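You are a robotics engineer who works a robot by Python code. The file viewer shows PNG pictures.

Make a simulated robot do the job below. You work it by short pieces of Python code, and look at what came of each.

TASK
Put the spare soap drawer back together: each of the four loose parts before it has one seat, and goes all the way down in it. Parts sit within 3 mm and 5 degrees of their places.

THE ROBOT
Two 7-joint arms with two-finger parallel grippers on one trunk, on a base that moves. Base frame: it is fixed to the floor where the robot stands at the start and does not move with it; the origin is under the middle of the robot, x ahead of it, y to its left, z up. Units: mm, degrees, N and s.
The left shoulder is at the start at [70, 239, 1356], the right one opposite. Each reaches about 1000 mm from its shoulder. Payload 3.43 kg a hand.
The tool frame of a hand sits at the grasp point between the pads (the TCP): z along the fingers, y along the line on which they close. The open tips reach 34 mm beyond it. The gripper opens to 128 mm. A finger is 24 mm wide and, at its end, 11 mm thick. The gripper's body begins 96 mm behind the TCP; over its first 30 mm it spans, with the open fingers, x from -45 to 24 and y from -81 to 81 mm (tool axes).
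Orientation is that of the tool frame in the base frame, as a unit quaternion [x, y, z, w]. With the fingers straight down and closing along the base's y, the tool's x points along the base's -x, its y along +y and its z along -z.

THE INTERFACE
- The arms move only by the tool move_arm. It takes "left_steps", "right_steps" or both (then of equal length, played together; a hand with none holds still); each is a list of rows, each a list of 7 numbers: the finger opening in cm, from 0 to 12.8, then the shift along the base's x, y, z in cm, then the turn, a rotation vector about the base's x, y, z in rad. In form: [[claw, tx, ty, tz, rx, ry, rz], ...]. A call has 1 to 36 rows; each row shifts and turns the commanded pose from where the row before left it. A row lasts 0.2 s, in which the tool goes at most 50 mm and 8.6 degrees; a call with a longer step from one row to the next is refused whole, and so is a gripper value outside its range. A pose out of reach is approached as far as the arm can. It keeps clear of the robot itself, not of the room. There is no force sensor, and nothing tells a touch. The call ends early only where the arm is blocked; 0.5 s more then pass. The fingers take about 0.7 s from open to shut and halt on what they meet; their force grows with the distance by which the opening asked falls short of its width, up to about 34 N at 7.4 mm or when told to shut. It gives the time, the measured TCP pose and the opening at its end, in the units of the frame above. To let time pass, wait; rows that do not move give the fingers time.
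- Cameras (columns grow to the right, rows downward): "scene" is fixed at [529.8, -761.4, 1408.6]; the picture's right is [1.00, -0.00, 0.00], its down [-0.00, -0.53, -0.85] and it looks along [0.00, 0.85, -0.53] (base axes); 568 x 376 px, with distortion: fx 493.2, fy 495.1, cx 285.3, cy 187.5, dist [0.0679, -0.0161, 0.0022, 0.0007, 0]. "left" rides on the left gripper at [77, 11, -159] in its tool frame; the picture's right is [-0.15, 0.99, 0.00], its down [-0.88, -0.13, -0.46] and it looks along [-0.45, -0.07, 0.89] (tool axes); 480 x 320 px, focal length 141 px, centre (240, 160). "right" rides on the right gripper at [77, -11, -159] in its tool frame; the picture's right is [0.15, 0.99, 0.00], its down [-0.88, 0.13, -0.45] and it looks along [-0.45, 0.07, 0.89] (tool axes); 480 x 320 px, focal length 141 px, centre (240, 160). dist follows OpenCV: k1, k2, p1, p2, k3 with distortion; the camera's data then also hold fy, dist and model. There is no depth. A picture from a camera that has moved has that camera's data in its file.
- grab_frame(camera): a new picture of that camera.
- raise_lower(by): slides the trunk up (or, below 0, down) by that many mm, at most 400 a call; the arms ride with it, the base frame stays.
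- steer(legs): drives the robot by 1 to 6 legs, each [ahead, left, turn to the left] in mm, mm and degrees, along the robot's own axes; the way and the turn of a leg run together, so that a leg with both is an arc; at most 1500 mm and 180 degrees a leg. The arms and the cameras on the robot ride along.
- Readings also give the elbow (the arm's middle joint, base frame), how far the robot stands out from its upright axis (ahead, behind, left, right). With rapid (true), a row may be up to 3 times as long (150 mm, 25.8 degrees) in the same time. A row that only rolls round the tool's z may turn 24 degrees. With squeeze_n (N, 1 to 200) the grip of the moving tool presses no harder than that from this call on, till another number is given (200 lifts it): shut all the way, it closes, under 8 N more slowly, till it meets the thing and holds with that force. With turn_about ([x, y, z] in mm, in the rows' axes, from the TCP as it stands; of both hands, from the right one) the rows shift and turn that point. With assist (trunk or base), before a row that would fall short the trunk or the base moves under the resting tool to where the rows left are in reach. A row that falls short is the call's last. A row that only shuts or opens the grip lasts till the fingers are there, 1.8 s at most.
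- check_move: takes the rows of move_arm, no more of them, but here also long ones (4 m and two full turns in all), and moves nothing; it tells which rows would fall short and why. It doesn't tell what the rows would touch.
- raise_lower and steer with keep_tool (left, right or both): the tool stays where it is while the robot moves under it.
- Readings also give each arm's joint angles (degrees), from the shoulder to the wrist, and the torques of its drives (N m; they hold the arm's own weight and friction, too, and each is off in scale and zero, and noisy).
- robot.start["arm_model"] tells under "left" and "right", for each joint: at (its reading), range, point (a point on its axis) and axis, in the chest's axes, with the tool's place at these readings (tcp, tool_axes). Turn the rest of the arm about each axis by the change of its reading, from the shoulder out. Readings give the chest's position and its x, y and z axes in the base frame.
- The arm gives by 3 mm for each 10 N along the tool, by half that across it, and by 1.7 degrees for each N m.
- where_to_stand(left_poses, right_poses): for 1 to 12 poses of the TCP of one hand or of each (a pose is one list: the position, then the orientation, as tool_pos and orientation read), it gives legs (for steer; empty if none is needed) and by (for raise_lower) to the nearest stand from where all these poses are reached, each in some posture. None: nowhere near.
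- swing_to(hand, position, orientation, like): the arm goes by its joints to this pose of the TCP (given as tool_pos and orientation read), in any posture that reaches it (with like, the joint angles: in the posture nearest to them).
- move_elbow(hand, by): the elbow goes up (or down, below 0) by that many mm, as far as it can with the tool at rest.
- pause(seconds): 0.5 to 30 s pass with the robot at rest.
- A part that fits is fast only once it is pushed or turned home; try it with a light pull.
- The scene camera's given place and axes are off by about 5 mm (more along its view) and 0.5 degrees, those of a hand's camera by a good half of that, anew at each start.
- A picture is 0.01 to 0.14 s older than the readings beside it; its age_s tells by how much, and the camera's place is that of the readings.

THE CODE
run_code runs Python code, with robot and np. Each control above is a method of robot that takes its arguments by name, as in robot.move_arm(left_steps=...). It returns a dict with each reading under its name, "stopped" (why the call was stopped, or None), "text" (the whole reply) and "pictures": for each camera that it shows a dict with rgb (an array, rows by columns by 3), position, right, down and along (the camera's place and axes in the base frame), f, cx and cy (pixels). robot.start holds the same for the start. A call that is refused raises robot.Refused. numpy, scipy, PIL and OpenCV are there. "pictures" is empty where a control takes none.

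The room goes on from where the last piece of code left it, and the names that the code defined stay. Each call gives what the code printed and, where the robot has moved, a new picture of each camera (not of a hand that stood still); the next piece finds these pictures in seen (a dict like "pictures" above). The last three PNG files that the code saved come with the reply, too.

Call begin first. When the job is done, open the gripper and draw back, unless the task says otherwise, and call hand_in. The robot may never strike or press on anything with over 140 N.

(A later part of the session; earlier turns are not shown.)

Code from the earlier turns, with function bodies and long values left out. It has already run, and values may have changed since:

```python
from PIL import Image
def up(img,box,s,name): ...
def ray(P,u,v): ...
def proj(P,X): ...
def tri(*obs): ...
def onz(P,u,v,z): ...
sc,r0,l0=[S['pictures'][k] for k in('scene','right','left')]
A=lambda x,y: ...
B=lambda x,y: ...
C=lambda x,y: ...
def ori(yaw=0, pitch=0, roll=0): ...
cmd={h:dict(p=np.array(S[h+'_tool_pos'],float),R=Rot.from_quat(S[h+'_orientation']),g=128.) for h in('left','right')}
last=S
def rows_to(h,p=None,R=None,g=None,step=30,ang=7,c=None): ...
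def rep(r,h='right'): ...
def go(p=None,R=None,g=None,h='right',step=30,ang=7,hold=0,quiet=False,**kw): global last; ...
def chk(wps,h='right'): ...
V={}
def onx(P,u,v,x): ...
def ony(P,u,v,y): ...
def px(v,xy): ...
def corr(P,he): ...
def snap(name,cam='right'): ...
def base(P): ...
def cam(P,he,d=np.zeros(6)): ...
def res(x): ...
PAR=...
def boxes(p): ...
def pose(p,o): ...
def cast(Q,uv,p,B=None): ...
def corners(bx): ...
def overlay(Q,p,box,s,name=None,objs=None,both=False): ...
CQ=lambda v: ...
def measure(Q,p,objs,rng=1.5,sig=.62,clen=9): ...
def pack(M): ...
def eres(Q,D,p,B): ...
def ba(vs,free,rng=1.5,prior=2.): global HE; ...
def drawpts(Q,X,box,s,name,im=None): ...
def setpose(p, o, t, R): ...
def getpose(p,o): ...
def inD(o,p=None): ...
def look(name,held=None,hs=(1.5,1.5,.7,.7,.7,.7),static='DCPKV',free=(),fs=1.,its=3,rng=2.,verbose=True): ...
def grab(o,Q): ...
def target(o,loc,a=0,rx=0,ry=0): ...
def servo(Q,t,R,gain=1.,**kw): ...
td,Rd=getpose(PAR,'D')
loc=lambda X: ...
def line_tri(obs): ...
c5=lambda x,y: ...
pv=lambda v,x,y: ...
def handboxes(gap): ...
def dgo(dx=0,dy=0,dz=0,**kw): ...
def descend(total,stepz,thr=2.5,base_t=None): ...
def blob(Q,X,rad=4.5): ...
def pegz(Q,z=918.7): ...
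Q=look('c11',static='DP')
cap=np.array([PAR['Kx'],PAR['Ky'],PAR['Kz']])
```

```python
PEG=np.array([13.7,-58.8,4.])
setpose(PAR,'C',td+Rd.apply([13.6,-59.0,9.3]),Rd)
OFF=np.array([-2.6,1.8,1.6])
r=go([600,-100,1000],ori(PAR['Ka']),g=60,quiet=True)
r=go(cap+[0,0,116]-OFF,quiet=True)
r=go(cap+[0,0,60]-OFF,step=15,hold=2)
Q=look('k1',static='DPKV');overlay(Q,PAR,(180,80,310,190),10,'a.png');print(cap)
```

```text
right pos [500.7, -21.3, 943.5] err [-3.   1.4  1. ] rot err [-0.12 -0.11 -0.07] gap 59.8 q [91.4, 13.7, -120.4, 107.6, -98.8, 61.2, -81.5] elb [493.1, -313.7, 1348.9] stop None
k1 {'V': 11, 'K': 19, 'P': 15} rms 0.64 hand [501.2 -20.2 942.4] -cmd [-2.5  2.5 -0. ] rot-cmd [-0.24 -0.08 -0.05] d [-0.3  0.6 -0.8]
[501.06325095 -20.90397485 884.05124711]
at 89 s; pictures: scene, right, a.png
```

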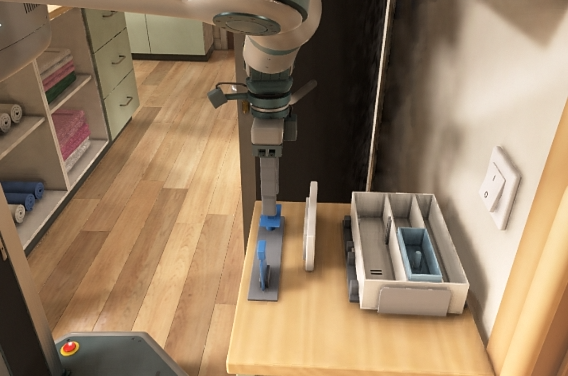

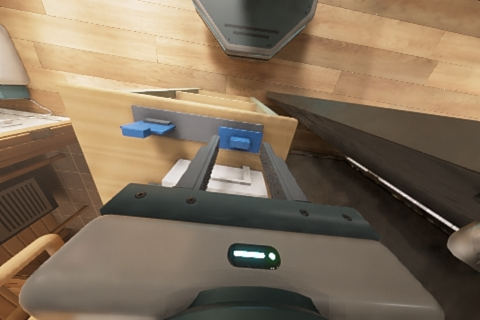

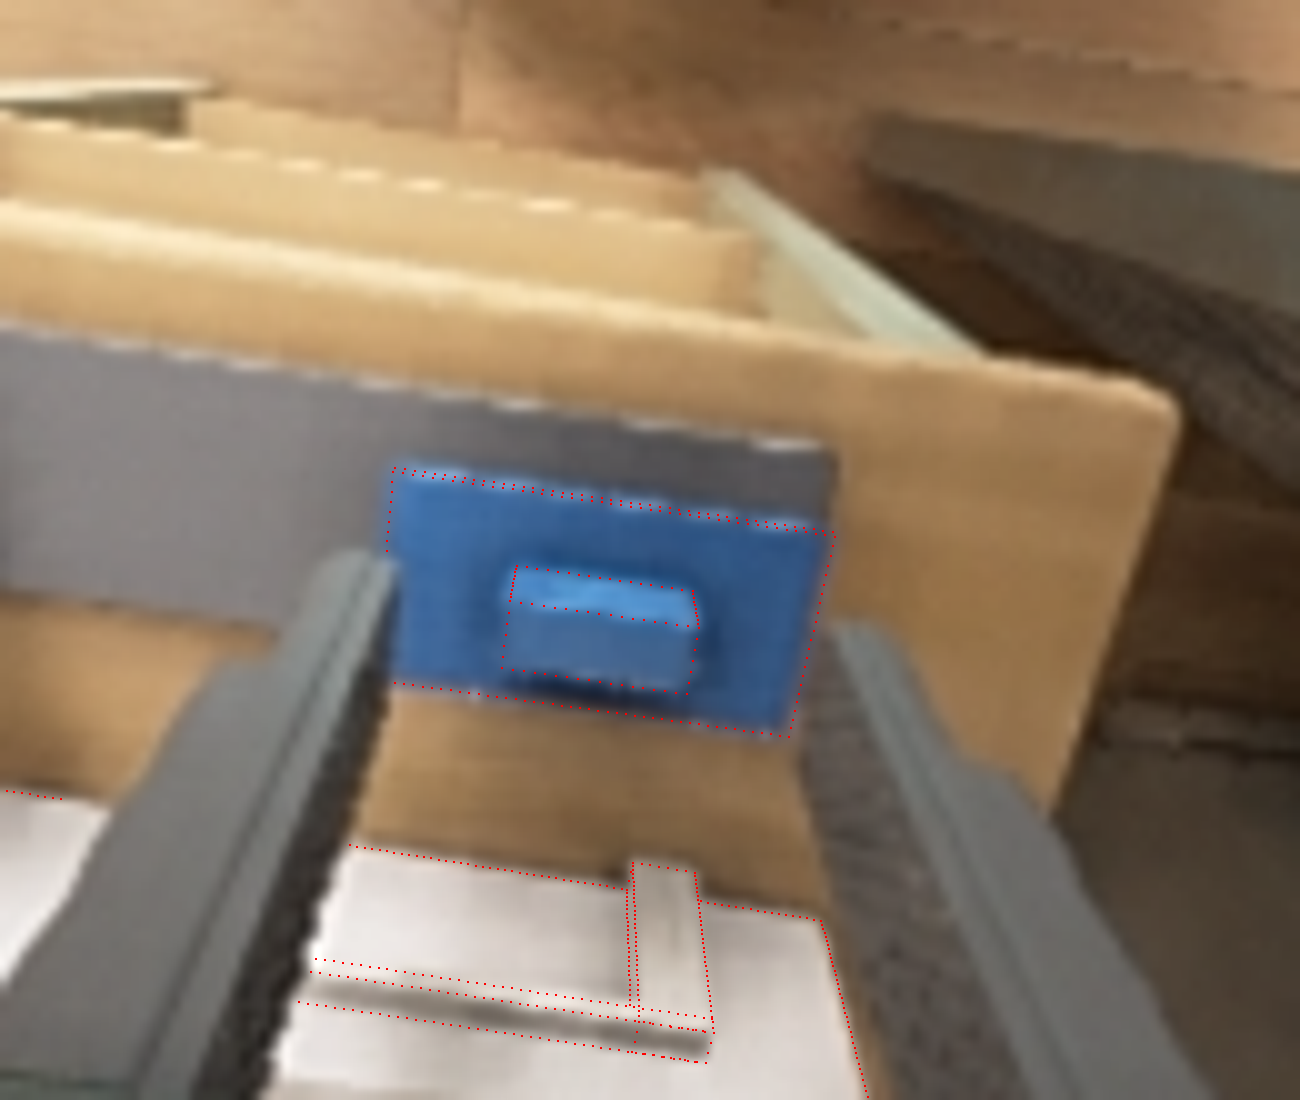

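```python
r=go(cmd['right']['p']+cap+[0,0.2,34+3.5]-Q['t']-[0,0,.5],step=8,hold=2,g=44)
Q=look('k2',static='DPKV');grab('K',Q)
r=go(g=0,squeeze_n=14,hold=4)
Q=look('k3',static='DPV',held='K',hs=(1,1,.3,.5,.5,1));print(r['right_joint torques'])
for i in range(3): dgo(0,0,5)
r=go(cmd['right']['p']+[0,0,30],step=8,hold=2)
Q=look('k4',static='DPV',held='K',hs=(1,1,.5,.7,.7,1));overlay(Q,PAR,(180,80,310,190),10,'a.png')
P=snap('s1','scene');up(P['rgb'],(240,160,320,250),10,'b.png')
```

```text
right pos [501.0, -21.0, 922.3] err [-2.5  2.2  1.2] rot err [-0.23  0.12 -0.07] gap 44.7 q [89.3, 13.4, -121.3, 106.0, -100.4, 60.4, -81.8] elb [493.5, -309.6, 1332.5] stop None
k2 {'V': 14, 'K': 16, 'P': 5} rms 0.74 hand [501.1 -20.7 922.4] -cmd [-2.5  2.5  1.3] rot-cmd [-0.28  0.11 -0.12] d [-0.4  0.3  0.2]
right pos [500.9, -20.7, 922.5] err [-2.6  2.5  1.4] rot err [-0.35 -0.22  0.04] gap 29.2 q [89.4, 13.3, -121.4, 106.2, -100.8, 60.4, -81.3] elb [493.5, -309.6, 1332.5] stop None
k3 {'V': 14, 'K': 13, 'P': 7} rms 0.71 hand [500.8 -20.6 922.4] -cmd [-2.7  2.6  1.3] rot-cmd [-0.36 -0.23 -0.06] d [-0.2  0.3  0.3]
  held shift [-0.   -0.    0.04  0.01  0.05 -0.15] sd [0.2  1.   0.3  0.5  0.46 0.62] in hand [-0.1 -0.  38.3] in drawer {'x': -225.52, 'y': 80.09, 'z': -30.97, 'a': 0.04, 'rx': 0.21, 'ry': -0.87}
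[25.33, 0.32, 8.69, 0.47, 0.07, -0.12, 0.13]
cmd [503.5 -23.2 926.1] err [-2.8  1.6  1.7] gap 29.2 tq [25.41, -0.1, 8.77, 0.16, 0.15, -0.03, 0.1]
cmd [503.5 -23.2 931.1] err [-2.7  2.   1.8] gap 29.2 tq [25.73, 0.72, 8.75, 0.39, 0.16, -0.04, 0.09]
cmd [503.5 -23.2 936.1] err [-3.   0.7  2.3] gap 29.2 tq [25.78, 0.92, 8.86, 0.41, 0.16, -0.02, 0.1]
right pos [499.6, -21.0, 967.7] err [-3.9  2.2  1.6] rot err [-0.35 -0.22 -0.07] gap 29.2 q [93.3, 14.5, -118.9, 109.4, -97.2, 62.8, -81.4] elb [489.9, -322.1, 1365.3] stop None
k4 {'V': 8, 'K': 13, 'P': 16} rms 0.58 hand [499.8 -20.7 966.7] -cmd [-3.8  2.5  0.6] rot-cmd [-0.31 -0.24 -0.04] d [-0.2  0.6 -0.2]
  held shift [-0.03 -0.    0.08  0.01  0.08 -0.  ] sd [0.25 1.   0.49 0.69 0.6  0.63] in hand [-0.  -0.  38.2] in drawer {'x': -226.6, 'y': 79.95, 'z': 13.39, 'a': 0.05, 'rx': 0.26, 'ry': -0.79}
at 97 s; pictures: scene, right, a.png, b.png
```

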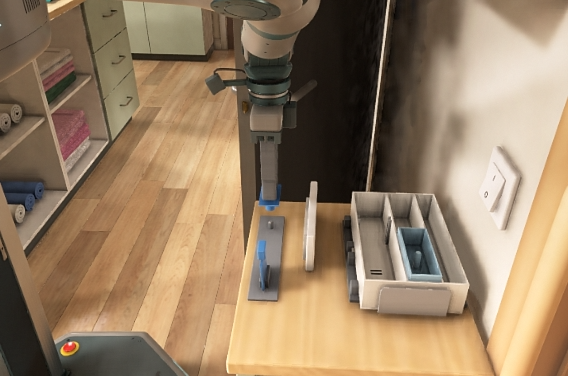

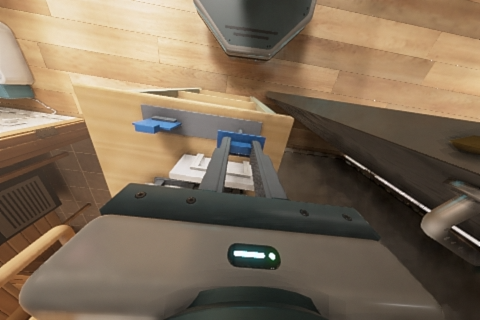

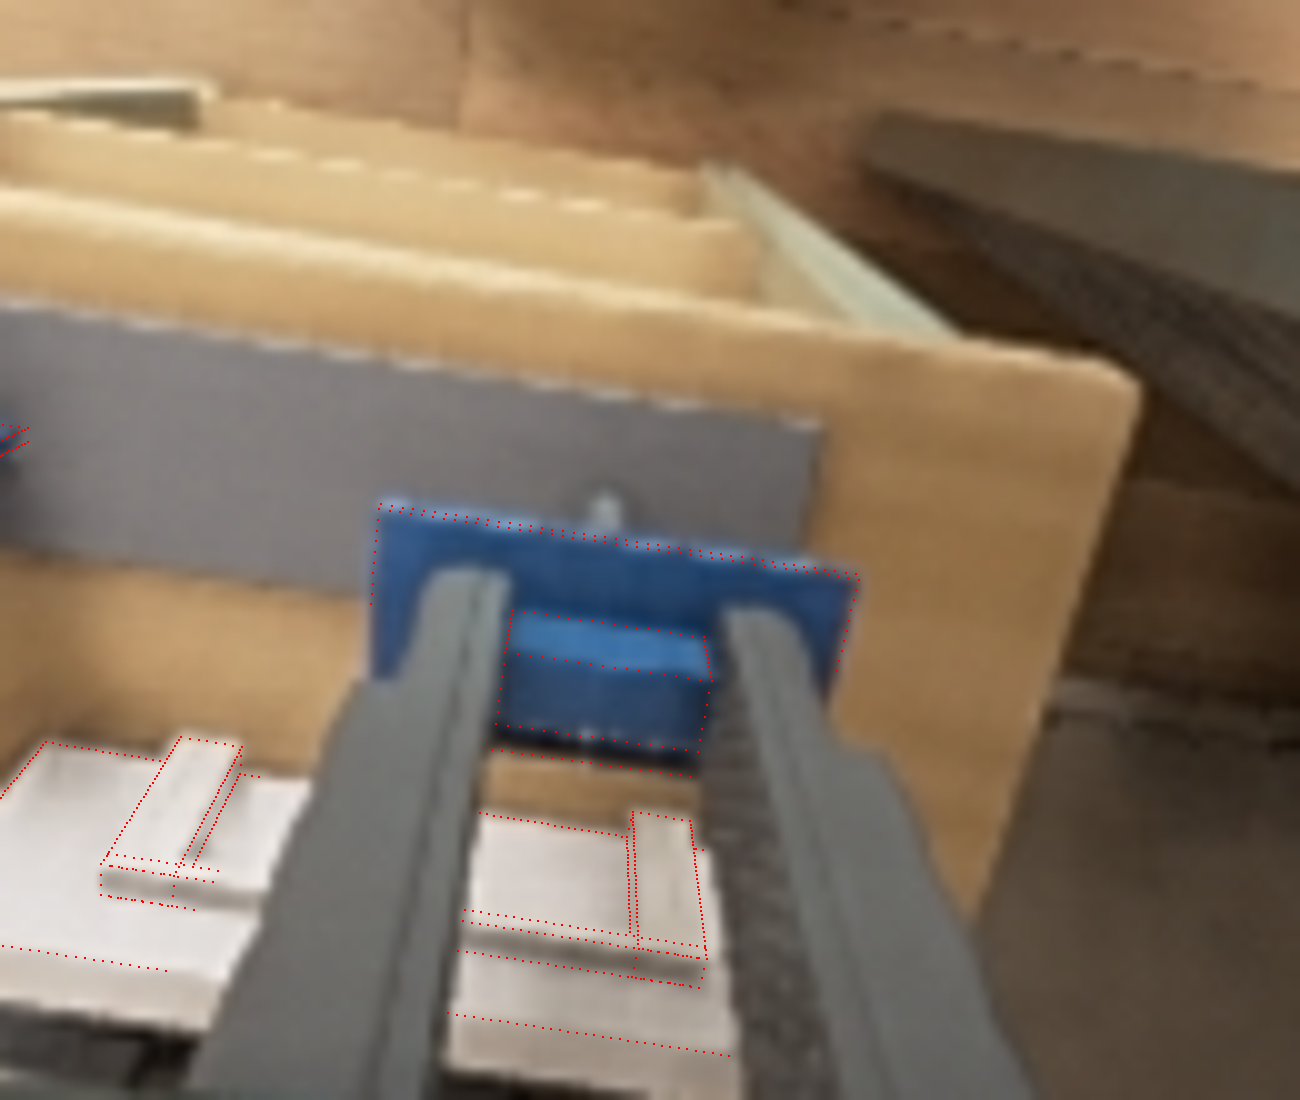

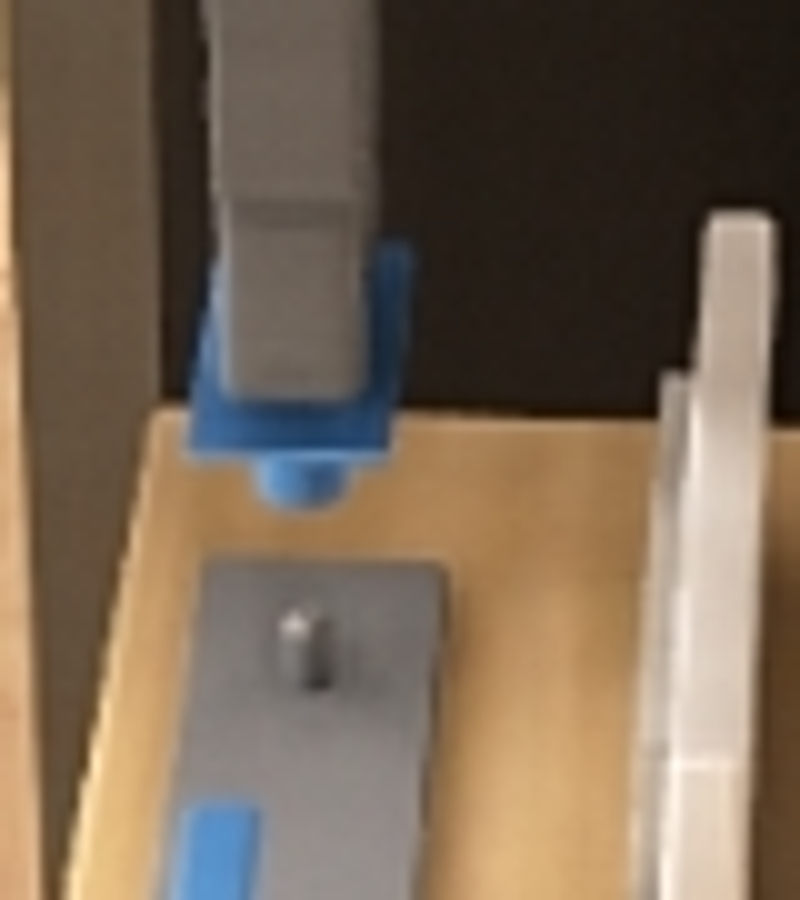

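```python
r=go(cmd['right']['p']+[0,0,50],step=20,quiet=True)
t,R=target('K',[PEG[0],PEG[1],55],ry=-.3);print(t)
r=go([t[0]+3-15,t[1]-1.7,cmd['right']['p'][2]],R,step=25,hold=1)
r=go(t-[-3,1.7,1.8],R,step=10,hold=2)
Q=look('k5',static='DP',held='K',hs=(.3,.3,.3,.3,.3,.3))
t,R=target('K',[PEG[0],PEG[1],39],ry=-.3)
r=servo(Q,t,R,step=6,hold=2)
Q=look('k6',static='DP',held='K',hs=(.3,.3,.3,.3,.3,.3));overlay(Q,PAR,(180,90,310,190),10,'a.png')
P=snap('s2','scene');up(P['rgb'],(390,200,460,290),10,'b.png')
```

```text
[ 733.60475641 -170.48195354 1008.31592554]
right pos [707.5, -167.8, 1013.1] err [-14.1   4.4  -3. ] rot err [-0.47  0.33  0.71] gap 29.2 q [93.8, 22.3, -115.8, 73.0, -78.9, 69.2, -130.3] elb [476.8, -374.3, 1369.8] stop None
STOPPED clock: 101.6
left_tool_pos: [388.8, 67.6, 1290.7]
left_orientation: [-0.001, 1.0, 0.001, -0.003]
left_finger_gap: 128.1
left_joint angles: [152.9, 15.2, -129.4, 129.4, 139.9, -51.1, 73.0]
left_joint torques: [18.42, 0.15, 3.64, -5.61, 0.11, -0.13, -0.02]
left_elbow: [280.9, 326.5, 1721.2]
right_tool_pos: [721.9, -169.7, 1004.4]
right_orientation: [0.02, 1.0, -0.008, -0.009]
right_finger_gap: 29.2
right_joint angles: [93.0, 21.8, -115.5, 70.9, -78.8, 69.2, -131.4]
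right_joint torques: [34.08, -0.65, 10.05, -3.35, 0.2, 0.01, 0.09]
right_elbow: [479.2, -367.1, 1364.3]
right joints allow a turn about the tool's z of: [310.0, -40.0]
trunk travel left (down, up): [-836.0, 104.0]
robot x, y, heading: [5.3, 0.3, 0.3]
stands out: [783.0, 299.0, 408.0, 460.0]
chest position: [7.4, -1.5, 1356.5]
chest axes: [[1.0, 0.0005, -0.0051], [-0.0005, 1.0, 0.0011], [0.0051, -0.0011, 1.0]]
stopped in row 3 (right hand): the arm was blocked; the commanded pose is now the measured one
Traceback (most recent call last):
  File "code32", line 5, in <module>
    r=go(t-[-3,1.7,1.8],R,step=10,hold=2)
  File "code4", line 28, in go
    raise RuntimeError('stopped')
RuntimeError: stopped
at 102 s; pictures: scene, right, left
```

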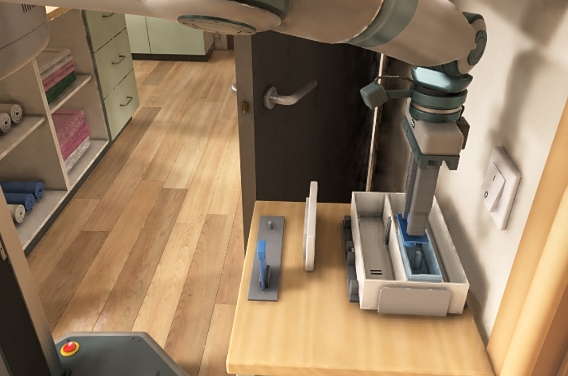

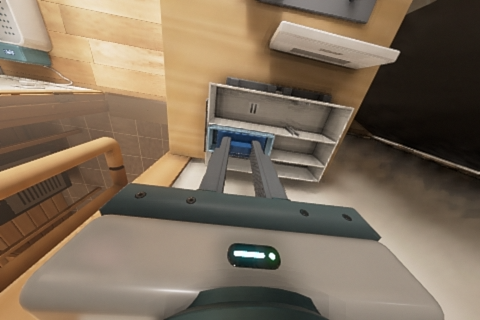

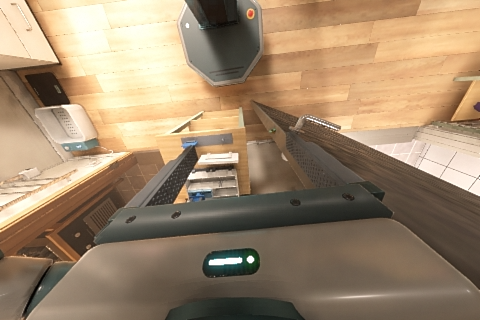

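```python
print(cmd['right']['p'])
r=robot.pause(seconds=.5);print(r['right_tool_pos'],r['right_orientation'],r['right_joint torques'],r['left_tool_pos'],r['left_joint torques'])
up(seen['scene']['rgb'],(340,0,568,200),6,'a.png')
up(seen['left']['rgb'],(0,100,300,320),4,'b.png')
r=go(cmd['right']['p']+[-35,0,0],step=8,hold=2);print(r['text'])
```

```text
[ 721.9 -169.7 1004.4]
[716.5, -168.6, 1006.2] [0.019, 1.0, -0.008, -0.008] [36.17, -0.37, 11.02, -2.82, 0.05, -0.03, 0.1] [384.4, 68.2, 1291.6] [15.8, 0.82, 2.76, -6.06, -0.05, -0.29, -0.07]
right pos [682.0, -168.6, 1008.4] err [-4.9  1.1  4. ] rot err [0.01 0.35 0.23] gap 29.2 q [94.8, 25.2, -116.3, 81.2, -81.0, 68.2, -124.8] elb [469.7, -397.1, 1374.8] stop None
clock: 104.5
left_tool_pos: [384.6, 68.5, 1291.8]
left_orientation: [0.0, 1.0, 0.001, -0.001]
left_finger_gap: 128.1
left_joint angles: [153.4, 15.3, -129.1, 129.8, 140.1, -51.1, 73.2]
left_joint torques: [16.55, 0.61, 3.03, -5.98, -0.03, -0.2, -0.03]
left_elbow: [275.5, 329.9, 1723.3]
right_tool_pos: [682.0, -168.6, 1008.4]
right_orientation: [0.018, 1.0, -0.008, -0.012]
right_finger_gap: 29.2
right_joint angles: [94.8, 25.2, -116.3, 81.2, -81.0, 68.2, -124.8]
right_joint torques: [28.73, 0.34, 9.09, -2.09, 0.17, 0.01, 0.09]
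right_elbow: [469.7, -397.1, 1374.8]
right joints allow a turn about the tool's z of: [300.0, -40.0]
trunk travel left (down, up): [-836.0, 104.0]
robot x, y, heading: [2.7, -0.1, -0.3]
stands out: [744.0, 299.0, 410.0, 482.0]
chest position: [5.6, -0.4, 1355.4]
chest axes: [[1.0, 0.0, -0.004], [0.0, 1.0, 0.0004], [0.004, -0.0004, 1.0]]
at 105 s; pictures: scene, right, left, a.png, b.png
```

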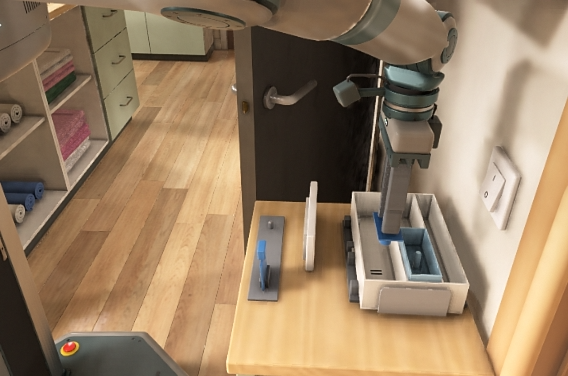

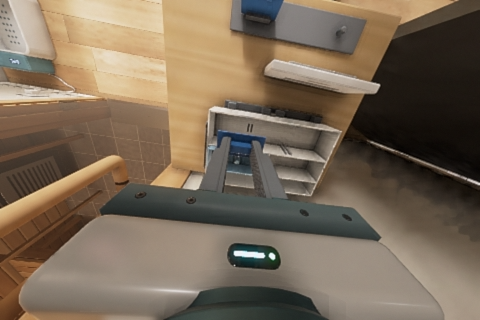

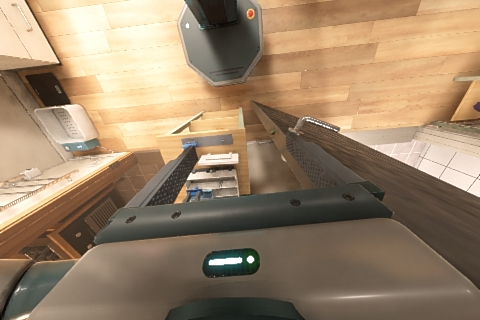

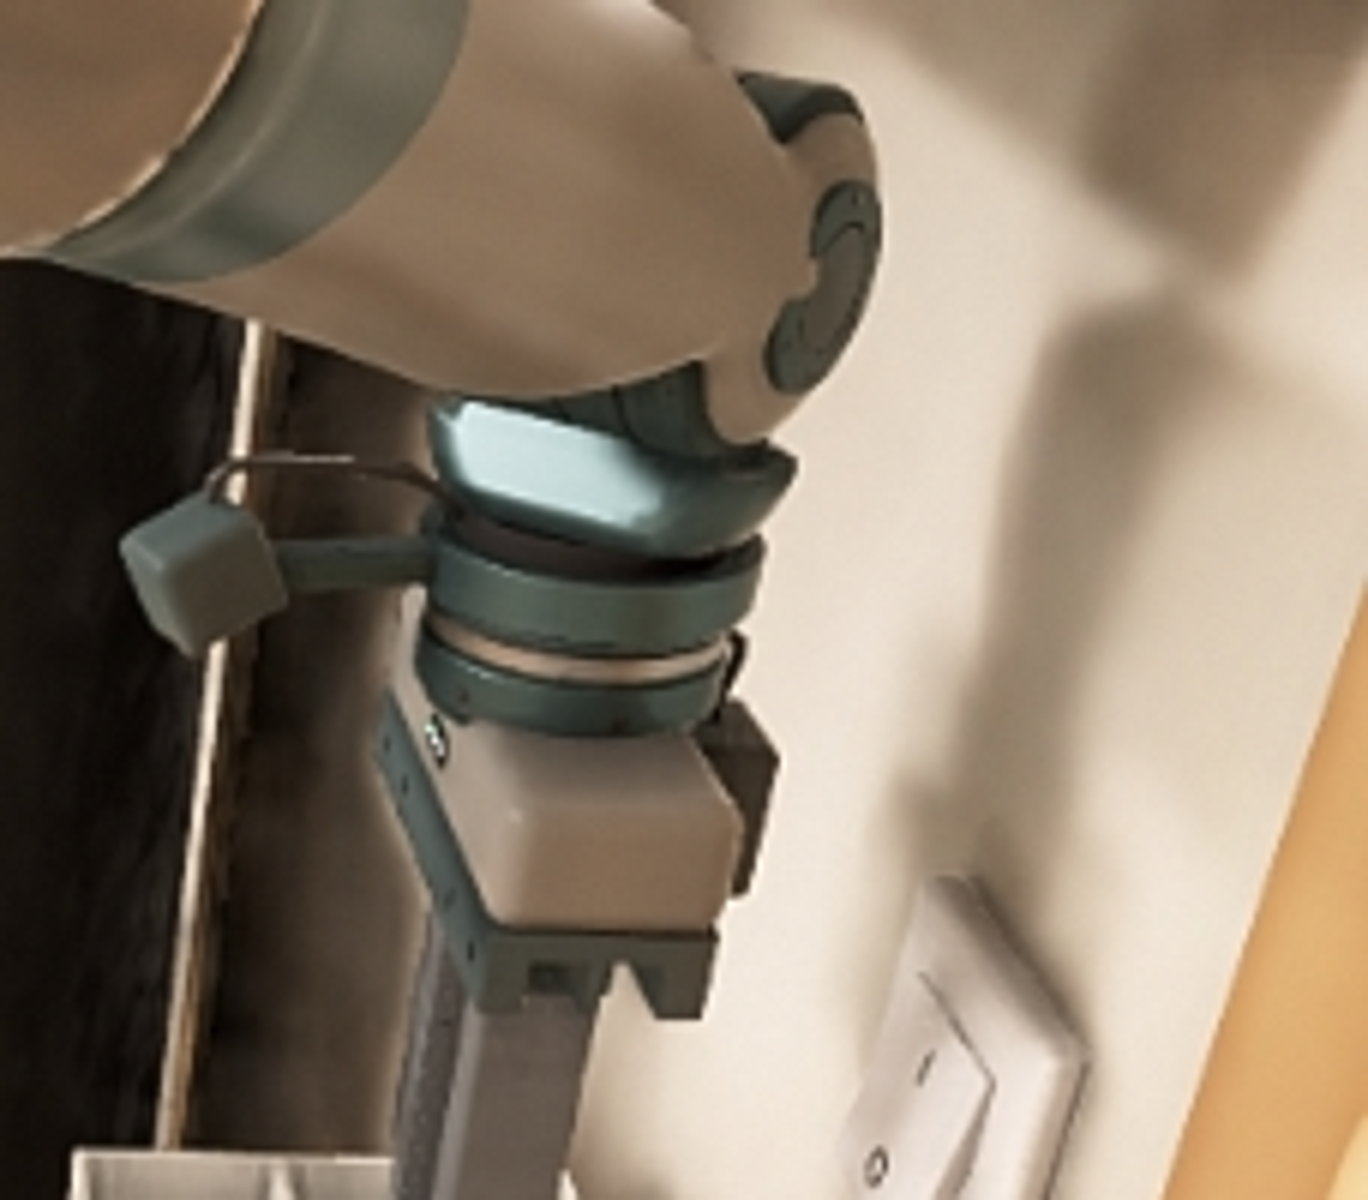

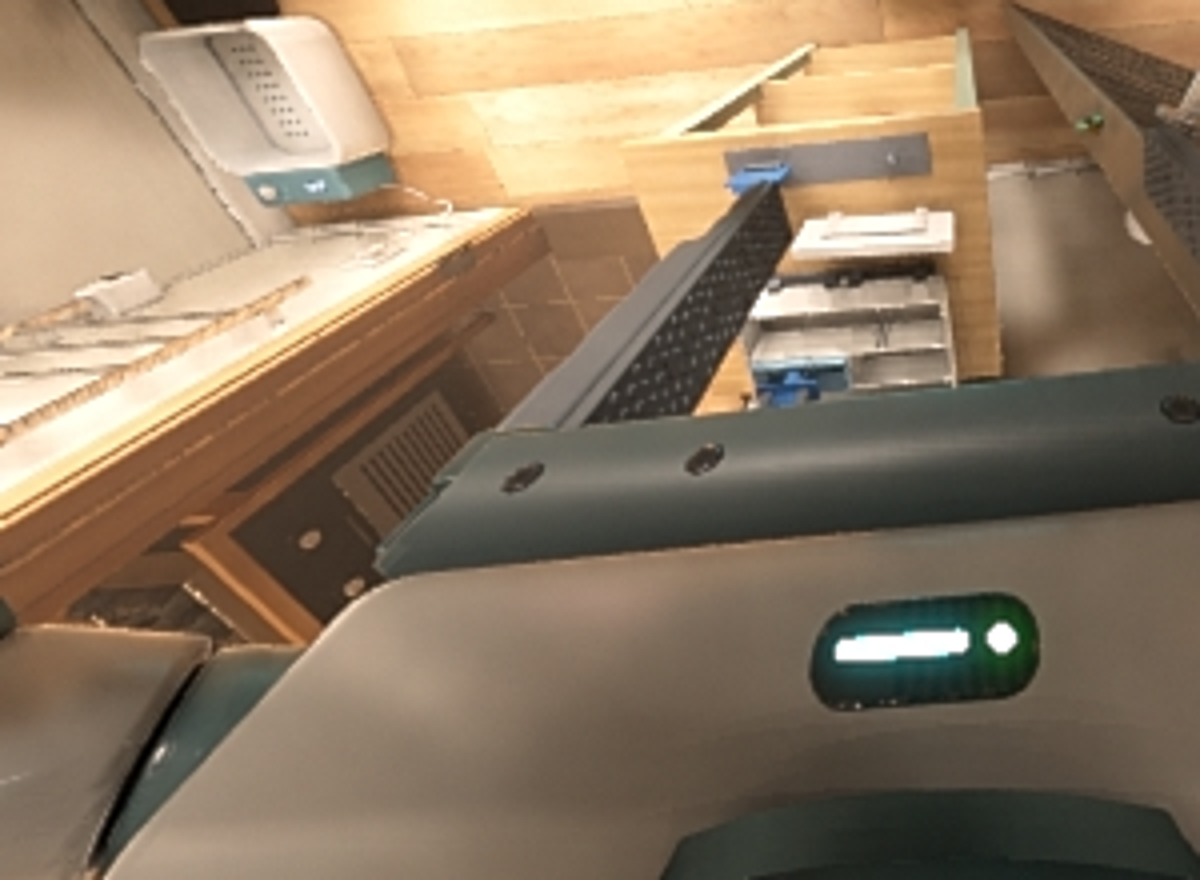

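```python
r=go([670,-170,1000],ori(PAR['Da']),step=8,hold=1)
r=robot.move_elbow(hand='right',by=-150);last=r;rep(r);print(r['right_joint torques'])
cmd['left'].update(p=np.array([385.,66,1290]))
chk([([400,40,1300],ori(-35,20)),([430,10,1310],ori(-35,45)),([460,-10,1310],ori(-35,62))],h='left')
a=Image.fromarray(sc['rgb']).crop((400,0,568,260));b=Image.fromarray(snap('s3','scene')['rgb']).crop((400,0,568,260))
Image.fromarray(np.concatenate([np.array(a),np.array(b)],1)).resize((336*4,260*4),Image.BICUBIC).save('a.png')
```

```text
right pos [666.0, -168.8, 1001.9] err [-4.   1.2  1.9] rot err [-0.   -0.11  0.17] gap 29.2 q [95.2, 27.2, -116.9, 86.5, -83.7, 65.8, -120.5] elb [463.9, -409.4, 1375.2] stop None
right pos [665.8, -169.1, 1003.1] err [-4.2  0.9  3.1] rot err [-0.   -0.11  0.17] gap 29.2 q [70.9, 29.7, -76.2, 86.5, -107.0, 92.8, -123.0] elb [440.3, -424.4, 1231.6] stop None
[26.74, 2.56, 9.55, 2.38, -0.01, -0.12, 0.11]
left hand would fall short: row 5, 6 (row 5: joint 4 at its end (1 is at the shoulder); short by 18.0 mm and 11.0 degrees; the last pose is in reach with the trunk moved by -150.0 mm; with assist the robot looks for a place from which the rows are in reach)
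at 107 s; pictures: scene, right, a.png
```

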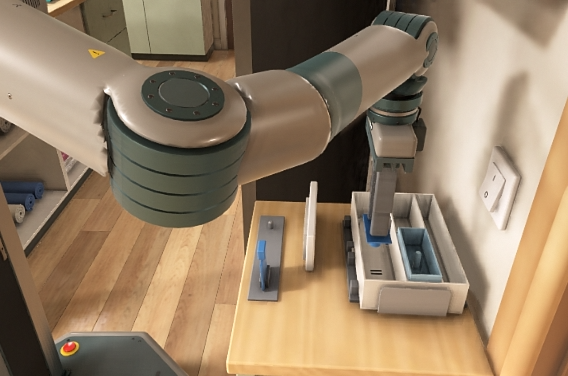

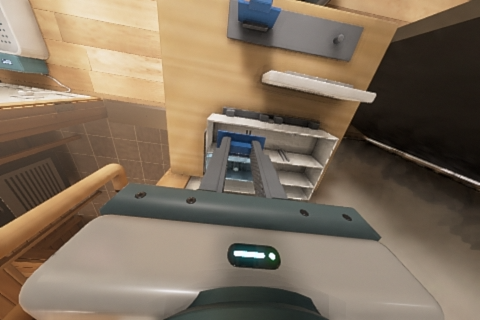

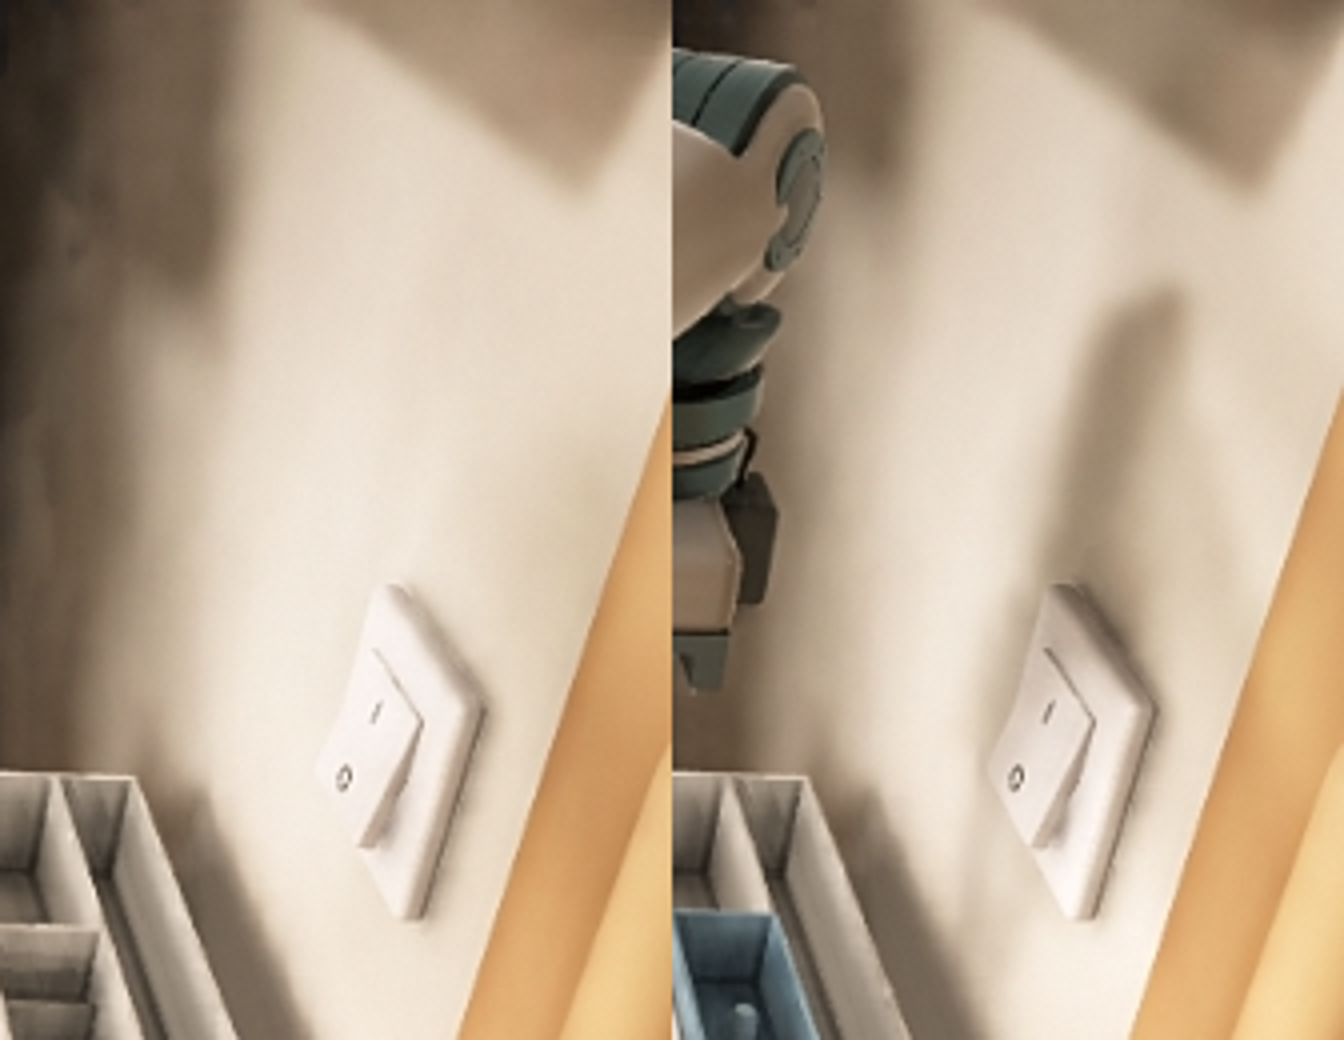

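```python
chk([([400,40,1300],ori(-35,20)),([440,10,1330],ori(-35,42))],h='left')
r=go([400,40,1300],ori(-35,20),h='left')
r=go([440,10,1330],ori(-35,40),h='left',hold=1)
P=snap('l1','left');up(P['rgb'],(0,0,480,320),3,'a.png')
```

```text
every row is in reach
left pos [397.6, 42.4, 1303.5] err [-2.4  2.4  3.5] rot err [ 0.2   0.12 -0.09] gap 128.1 q [150.5, 22.0, -119.6, 138.5, 111.1, -44.6, 66.3] elb [287.0, 374.5, 1701.8] stop None
left pos [437.6, 12.0, 1332.0] err [-2.4  2.   2. ] rot err [-0.03 -0.2   0.21] gap 128.1 q [148.0, 24.3, -116.2, 142.7, 78.6, -44.5, 92.5] elb [295.5, 390.4, 1690.5] stop None
at 111 s; pictures: scene, left, a.png
```

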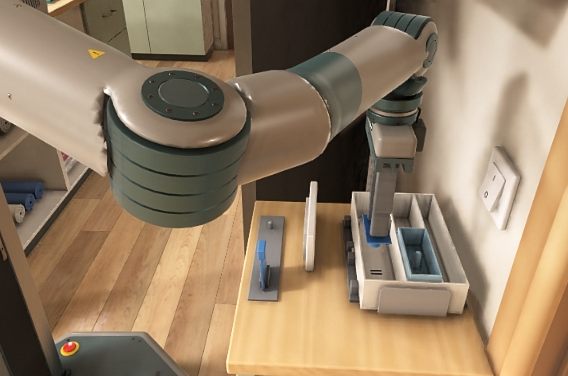

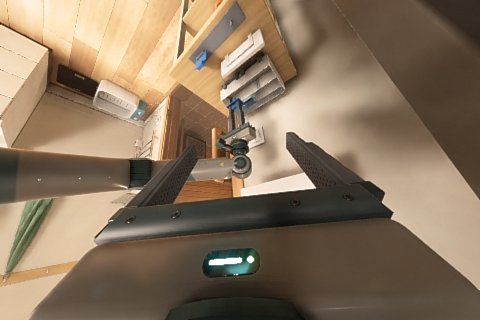

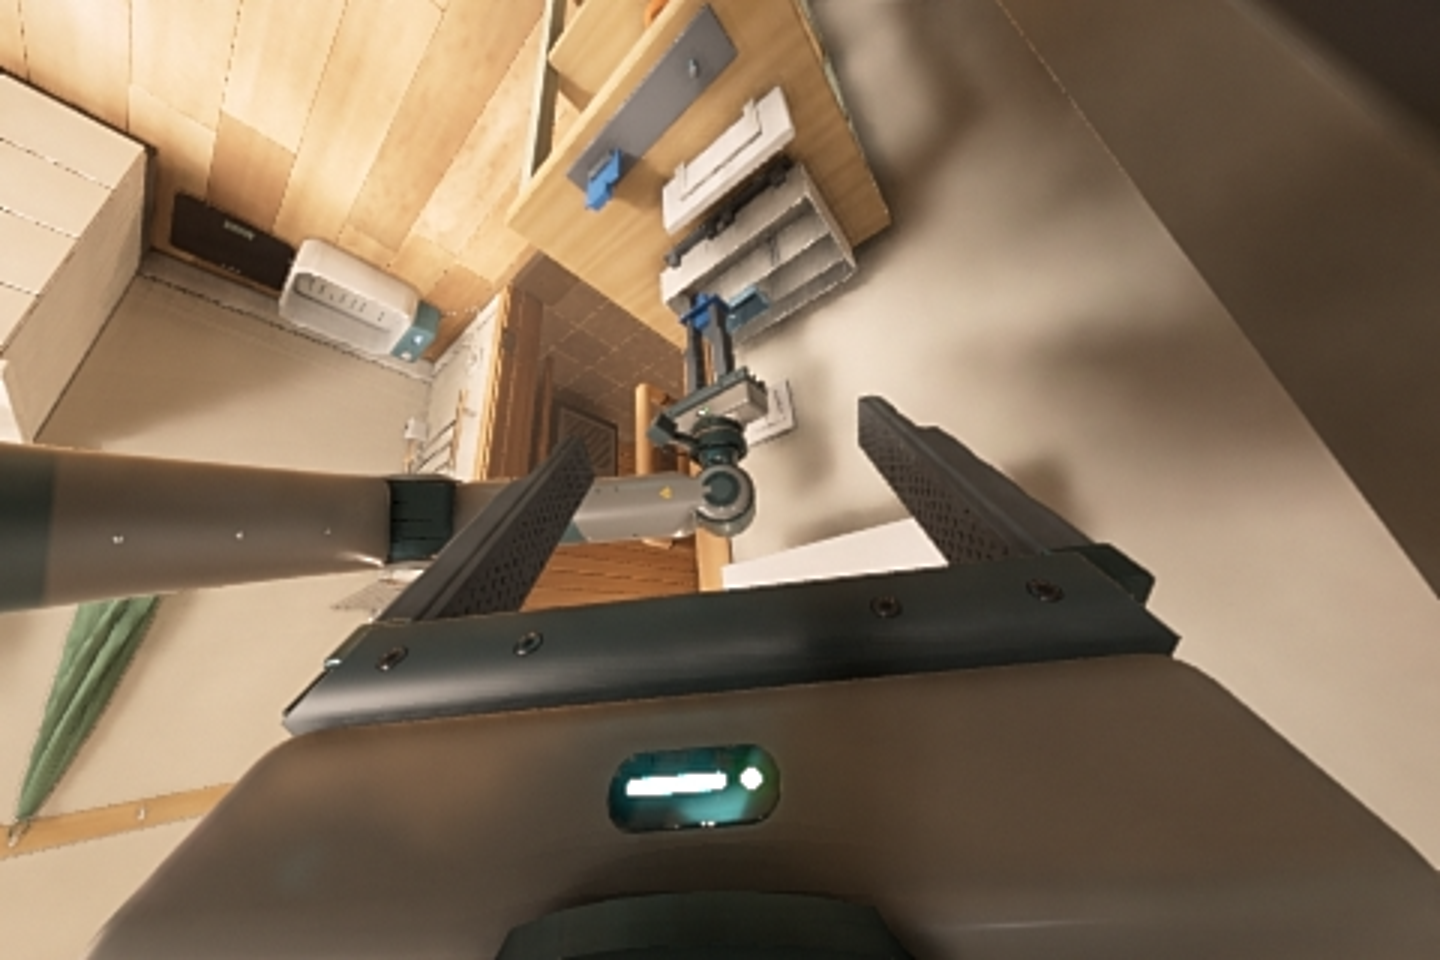

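```python
P=V['l1']
for z in(1290,1300,1310,1330):print(z,onz(P,722/3,568/3,z),onz(P,912/3,518/3,z))
chk([([440,10,1400],ori(-35,40))],h='left')
r=go([440,10,1400],ori(-35,40),h='left',hold=1)
P=snap('l2','left');up(P['rgb'],(200,120,340,220),9,'a.png');up(V['l1']['rgb'],(200,120,340,220),9,'b.png')
```

```text
1290 [ 757.1 -257.5 1290. ] [ 765.2   -3.9 1290. ]
1300 [ 718.7 -225.5 1300. ] [ 726.2    6.3 1300. ]
1310 [ 680.4 -193.5 1310. ] [ 687.2   16.4 1310. ]
1330 [ 603.8 -129.4 1330. ] [ 609.2   36.7 1330. ]
every row is in reach
left pos [436.9, 12.0, 1402.1] err [-3.1  2.   2.1] rot err [ 0.07 -0.12 -0.01] gap 128.1 q [152.8, 27.8, -111.4, 135.7, 97.5, -46.7, 75.4] elb [258.0, 413.2, 1698.9] stop None
at 112 s; pictures: scene, left, a.png, b.png
```

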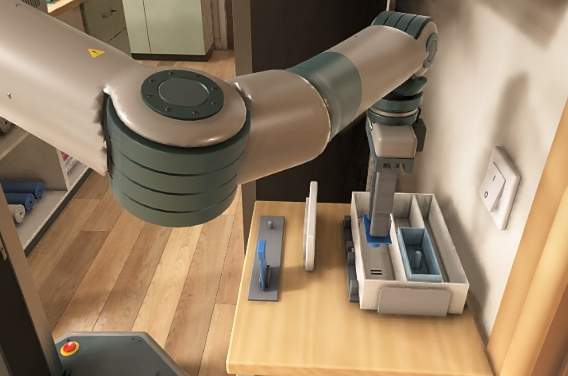

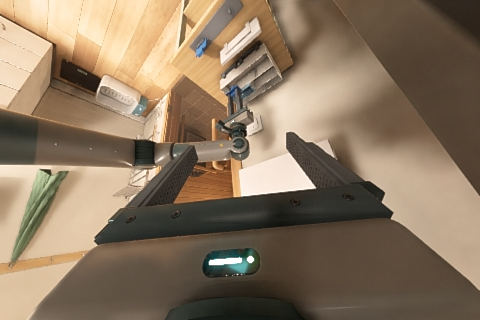

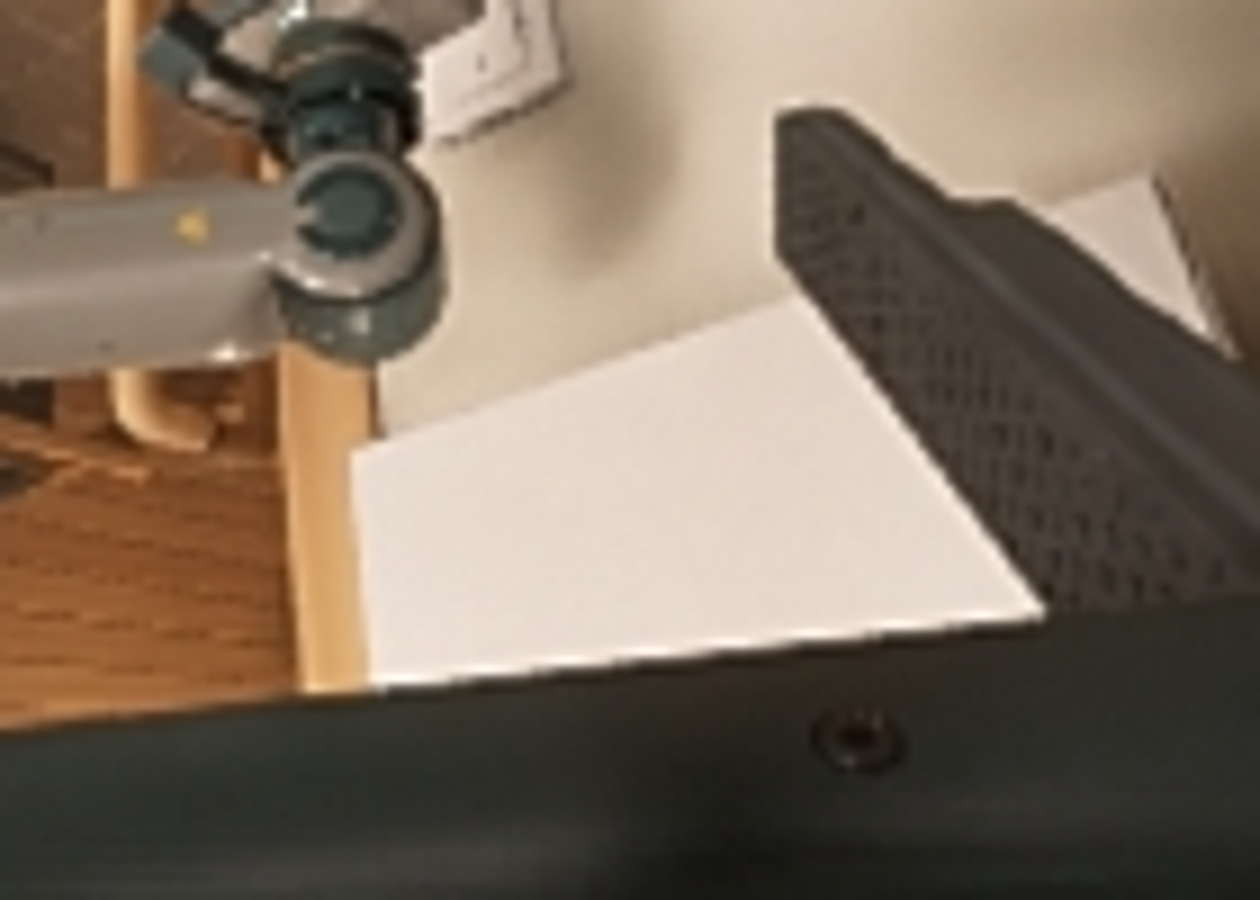

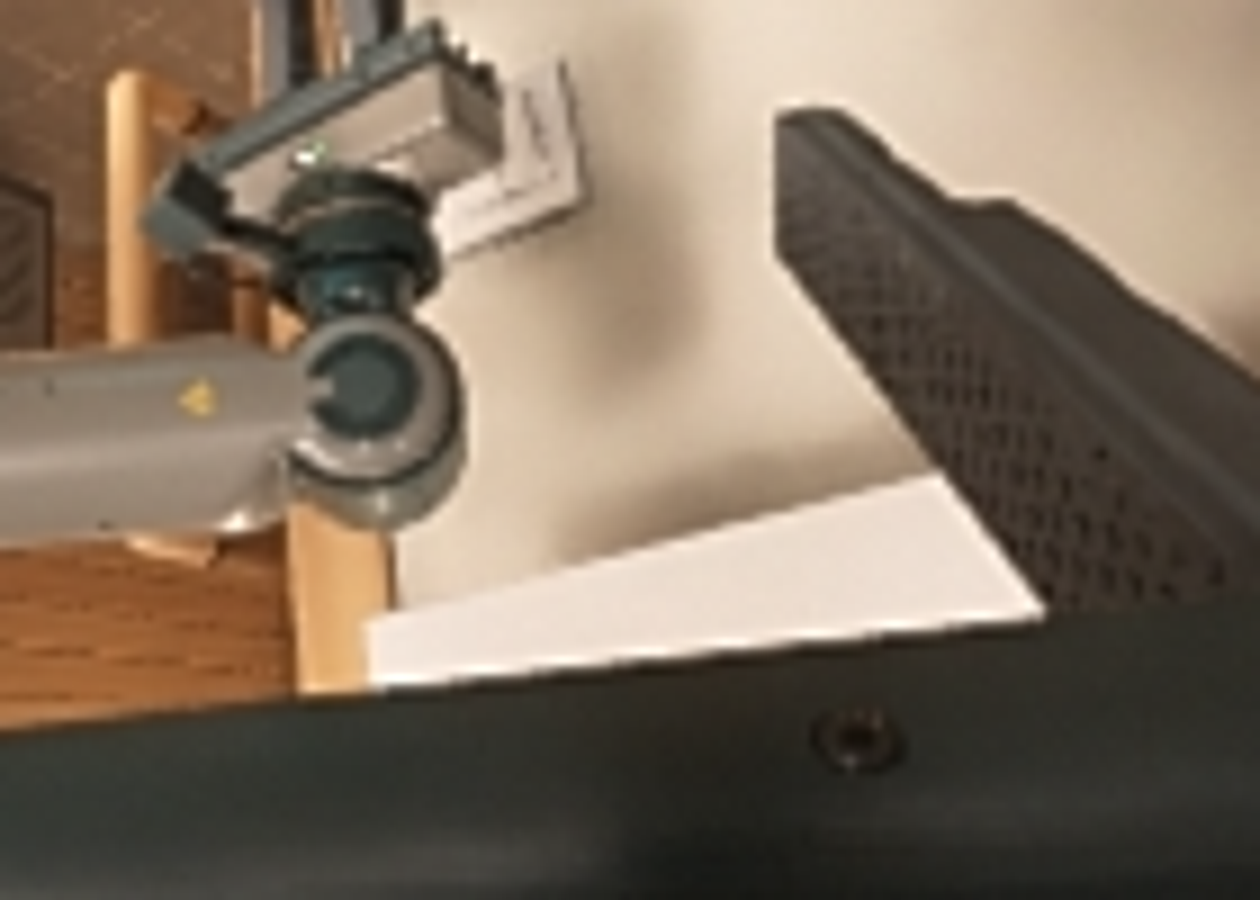

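```python
print(tri((V['l2'],200+352/9,120+452/9),(V['l1'],200+366/9,120+622/9)))
X=tri((V['l2'],200+352/9,120+452/9),(V['l1'],200+366/9,120+622/9))[0]
print(onz(V['l2'],200+1150/9,120+175/9,X[2]))
# wrist top in the two views
for v,(x,y) in(('l1',(385,528)),('l2',(365,362))):
    o,d=ray(V[v],200+x/9,120+y/9);W=np.array([666,-169,1003+236.]);w=W-o;print(v,np.linalg.norm(w-(w@d)*d))
r=go([440,10,1330],h='left',quiet=True)
r=go([400,40,1300],ori(-35,20),h='left',quiet=True)
r=go([385,66,1290],ori(),h='left')
```

```text
(array([ 687.8, -199.4, 1307.3]), [0.1, 0.1])
[ 707.    88.9 1307.3]
l1 40.71021517753028
l2 41.34140606175414
left pos [382.7, 65.2, 1292.0] err [-2.3 -0.8  2. ] rot err [-0.11  0.11  0.11] gap 128.1 q [146.0, 20.2, -120.1, 129.8, 132.3, -58.2, 82.7] elb [313.6, 362.3, 1687.4] stop None
at 116 s; pictures: scene, left
```

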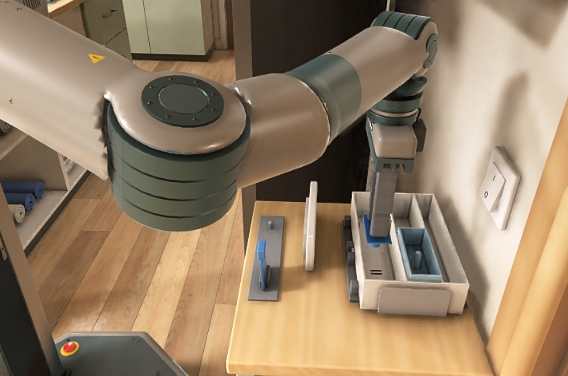

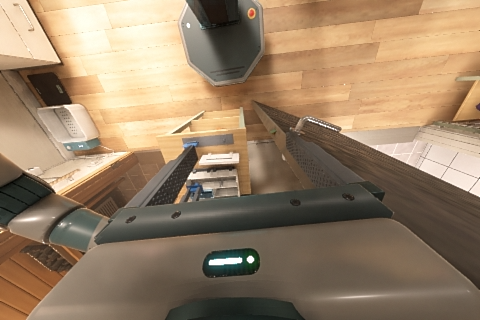

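```python
last=robot.pause(seconds=.5)
Q=look('k5',static='DP',held='K',hs=(.5,.3,.3,.5,.5,.5),free=['Dx','Dy','Da'],fs=.3)
td,Rd=getpose(PAR,'D')
t,R=target('K',[PEG[0],PEG[1],46],ry=-.3);print(t)
r=servo(Q,t,R,step=8,hold=2);print(r['right_joint torques'])
Q=look('k6',static='DP',held='K',hs=(.3,.3,.3,.3,.3,.3))
t,R=target('K',[PEG[0],PEG[1],39],ry=-.3)
r=servo(Q,t,R,step=4,hold=2);print(r['right_joint torques'])
Q=look('k7',static='DP',held='K',hs=(.3,.3,.3,.3,.3,.3));overlay(Q,PAR,(180,90,310,190),10,'a.png')
P=snap('s2','scene');up(P['rgb'],(390,200,460,290),10,'b.png')
```

```text
k5 {'D': 35, 'K': 13, 'P': 40} rms 0.73 hand [ 666.1 -169.1 1002.5] -cmd [-3.9  0.9  2.5] rot-cmd [-0.01  0.    0.16] d [ 0.8  0.2 -0.5]
  held shift [-0.06 -0.03  0.04  0.01  0.14 -0.01] sd [0.18 0.3  0.3  0.49 0.48 0.41] in hand [ 0.  -0.1 38.2] in drawer {'x': -53.76, 'y': -60.48, 'z': 49.26, 'a': 0.28, 'rx': 0.55, 'ry': -0.39}
   {'Dx': (722.81, 0.25), 'Dy': (-111.49, 0.25), 'Da': (-2.86, 0.15)}
[ 733.65377581 -170.46058596  999.27892811]
right pos [732.0, -169.0, 1000.7] err [-5.5  2.3  4. ] rot err [0.1  0.23 0.34] gap 29.2 q [73.0, 22.8, -75.9, 68.3, -107.6, 91.2, -134.0] elb [463.4, -375.4, 1242.9] stop None
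[30.39, 1.14, 8.52, 2.34, -0.01, -0.17, 0.16]
k6 {'D': 41, 'K': 11, 'P': 42} rms 0.90 hand [ 731.7 -170.   999.3] -cmd [-5.8  1.3  2.6] rot-cmd [0.07 0.06 0.3 ] d [-0.4 -1.  -0.1]
  held shift [ 0.01 -0.    0.03  0.01  0.02 -0.02] sd [0.16 0.3  0.29 0.3  0.29 0.28] in hand [-0.  -0.1 38.2] in drawer {'x': 11.7, 'y': -58.39, 'z': 46.08, 'a': 0.13, 'rx': 0.09, 'ry': -0.22}
right pos [733.6, -169.9, 994.0] err [-5.9  1.9  4.3] rot err [0.19 0.3  0.47] gap 29.2 q [72.6, 22.6, -76.1, 67.5, -107.8, 90.5, -134.5] elb [462.4, -375.0, 1240.4] stop None
[29.51, 1.49, 8.63, 1.74, 0.08, -0.19, 0.09]
k7 {'D': 41, 'K': 11, 'P': 31} rms 0.80 hand [ 733.  -170.6  993.4] -cmd [-6.4  1.1  3.7] rot-cmd [ 0.22 -0.12  0.34] d [-0.4 -0.7 -0.1]
  held shift [ 0.01 -0.    0.03  0.01  0.04 -0.02] sd [0.16 0.3  0.29 0.3  0.29 0.28] in hand [-0.  -0.1 38.1] in drawer {'x': 13.23, 'y': -58.91, 'z': 40.14, 'a': 0.02, 'rx': 0.16, 'ry': -0.43}
at 120 s; pictures: scene, right, a.png, b.png
```

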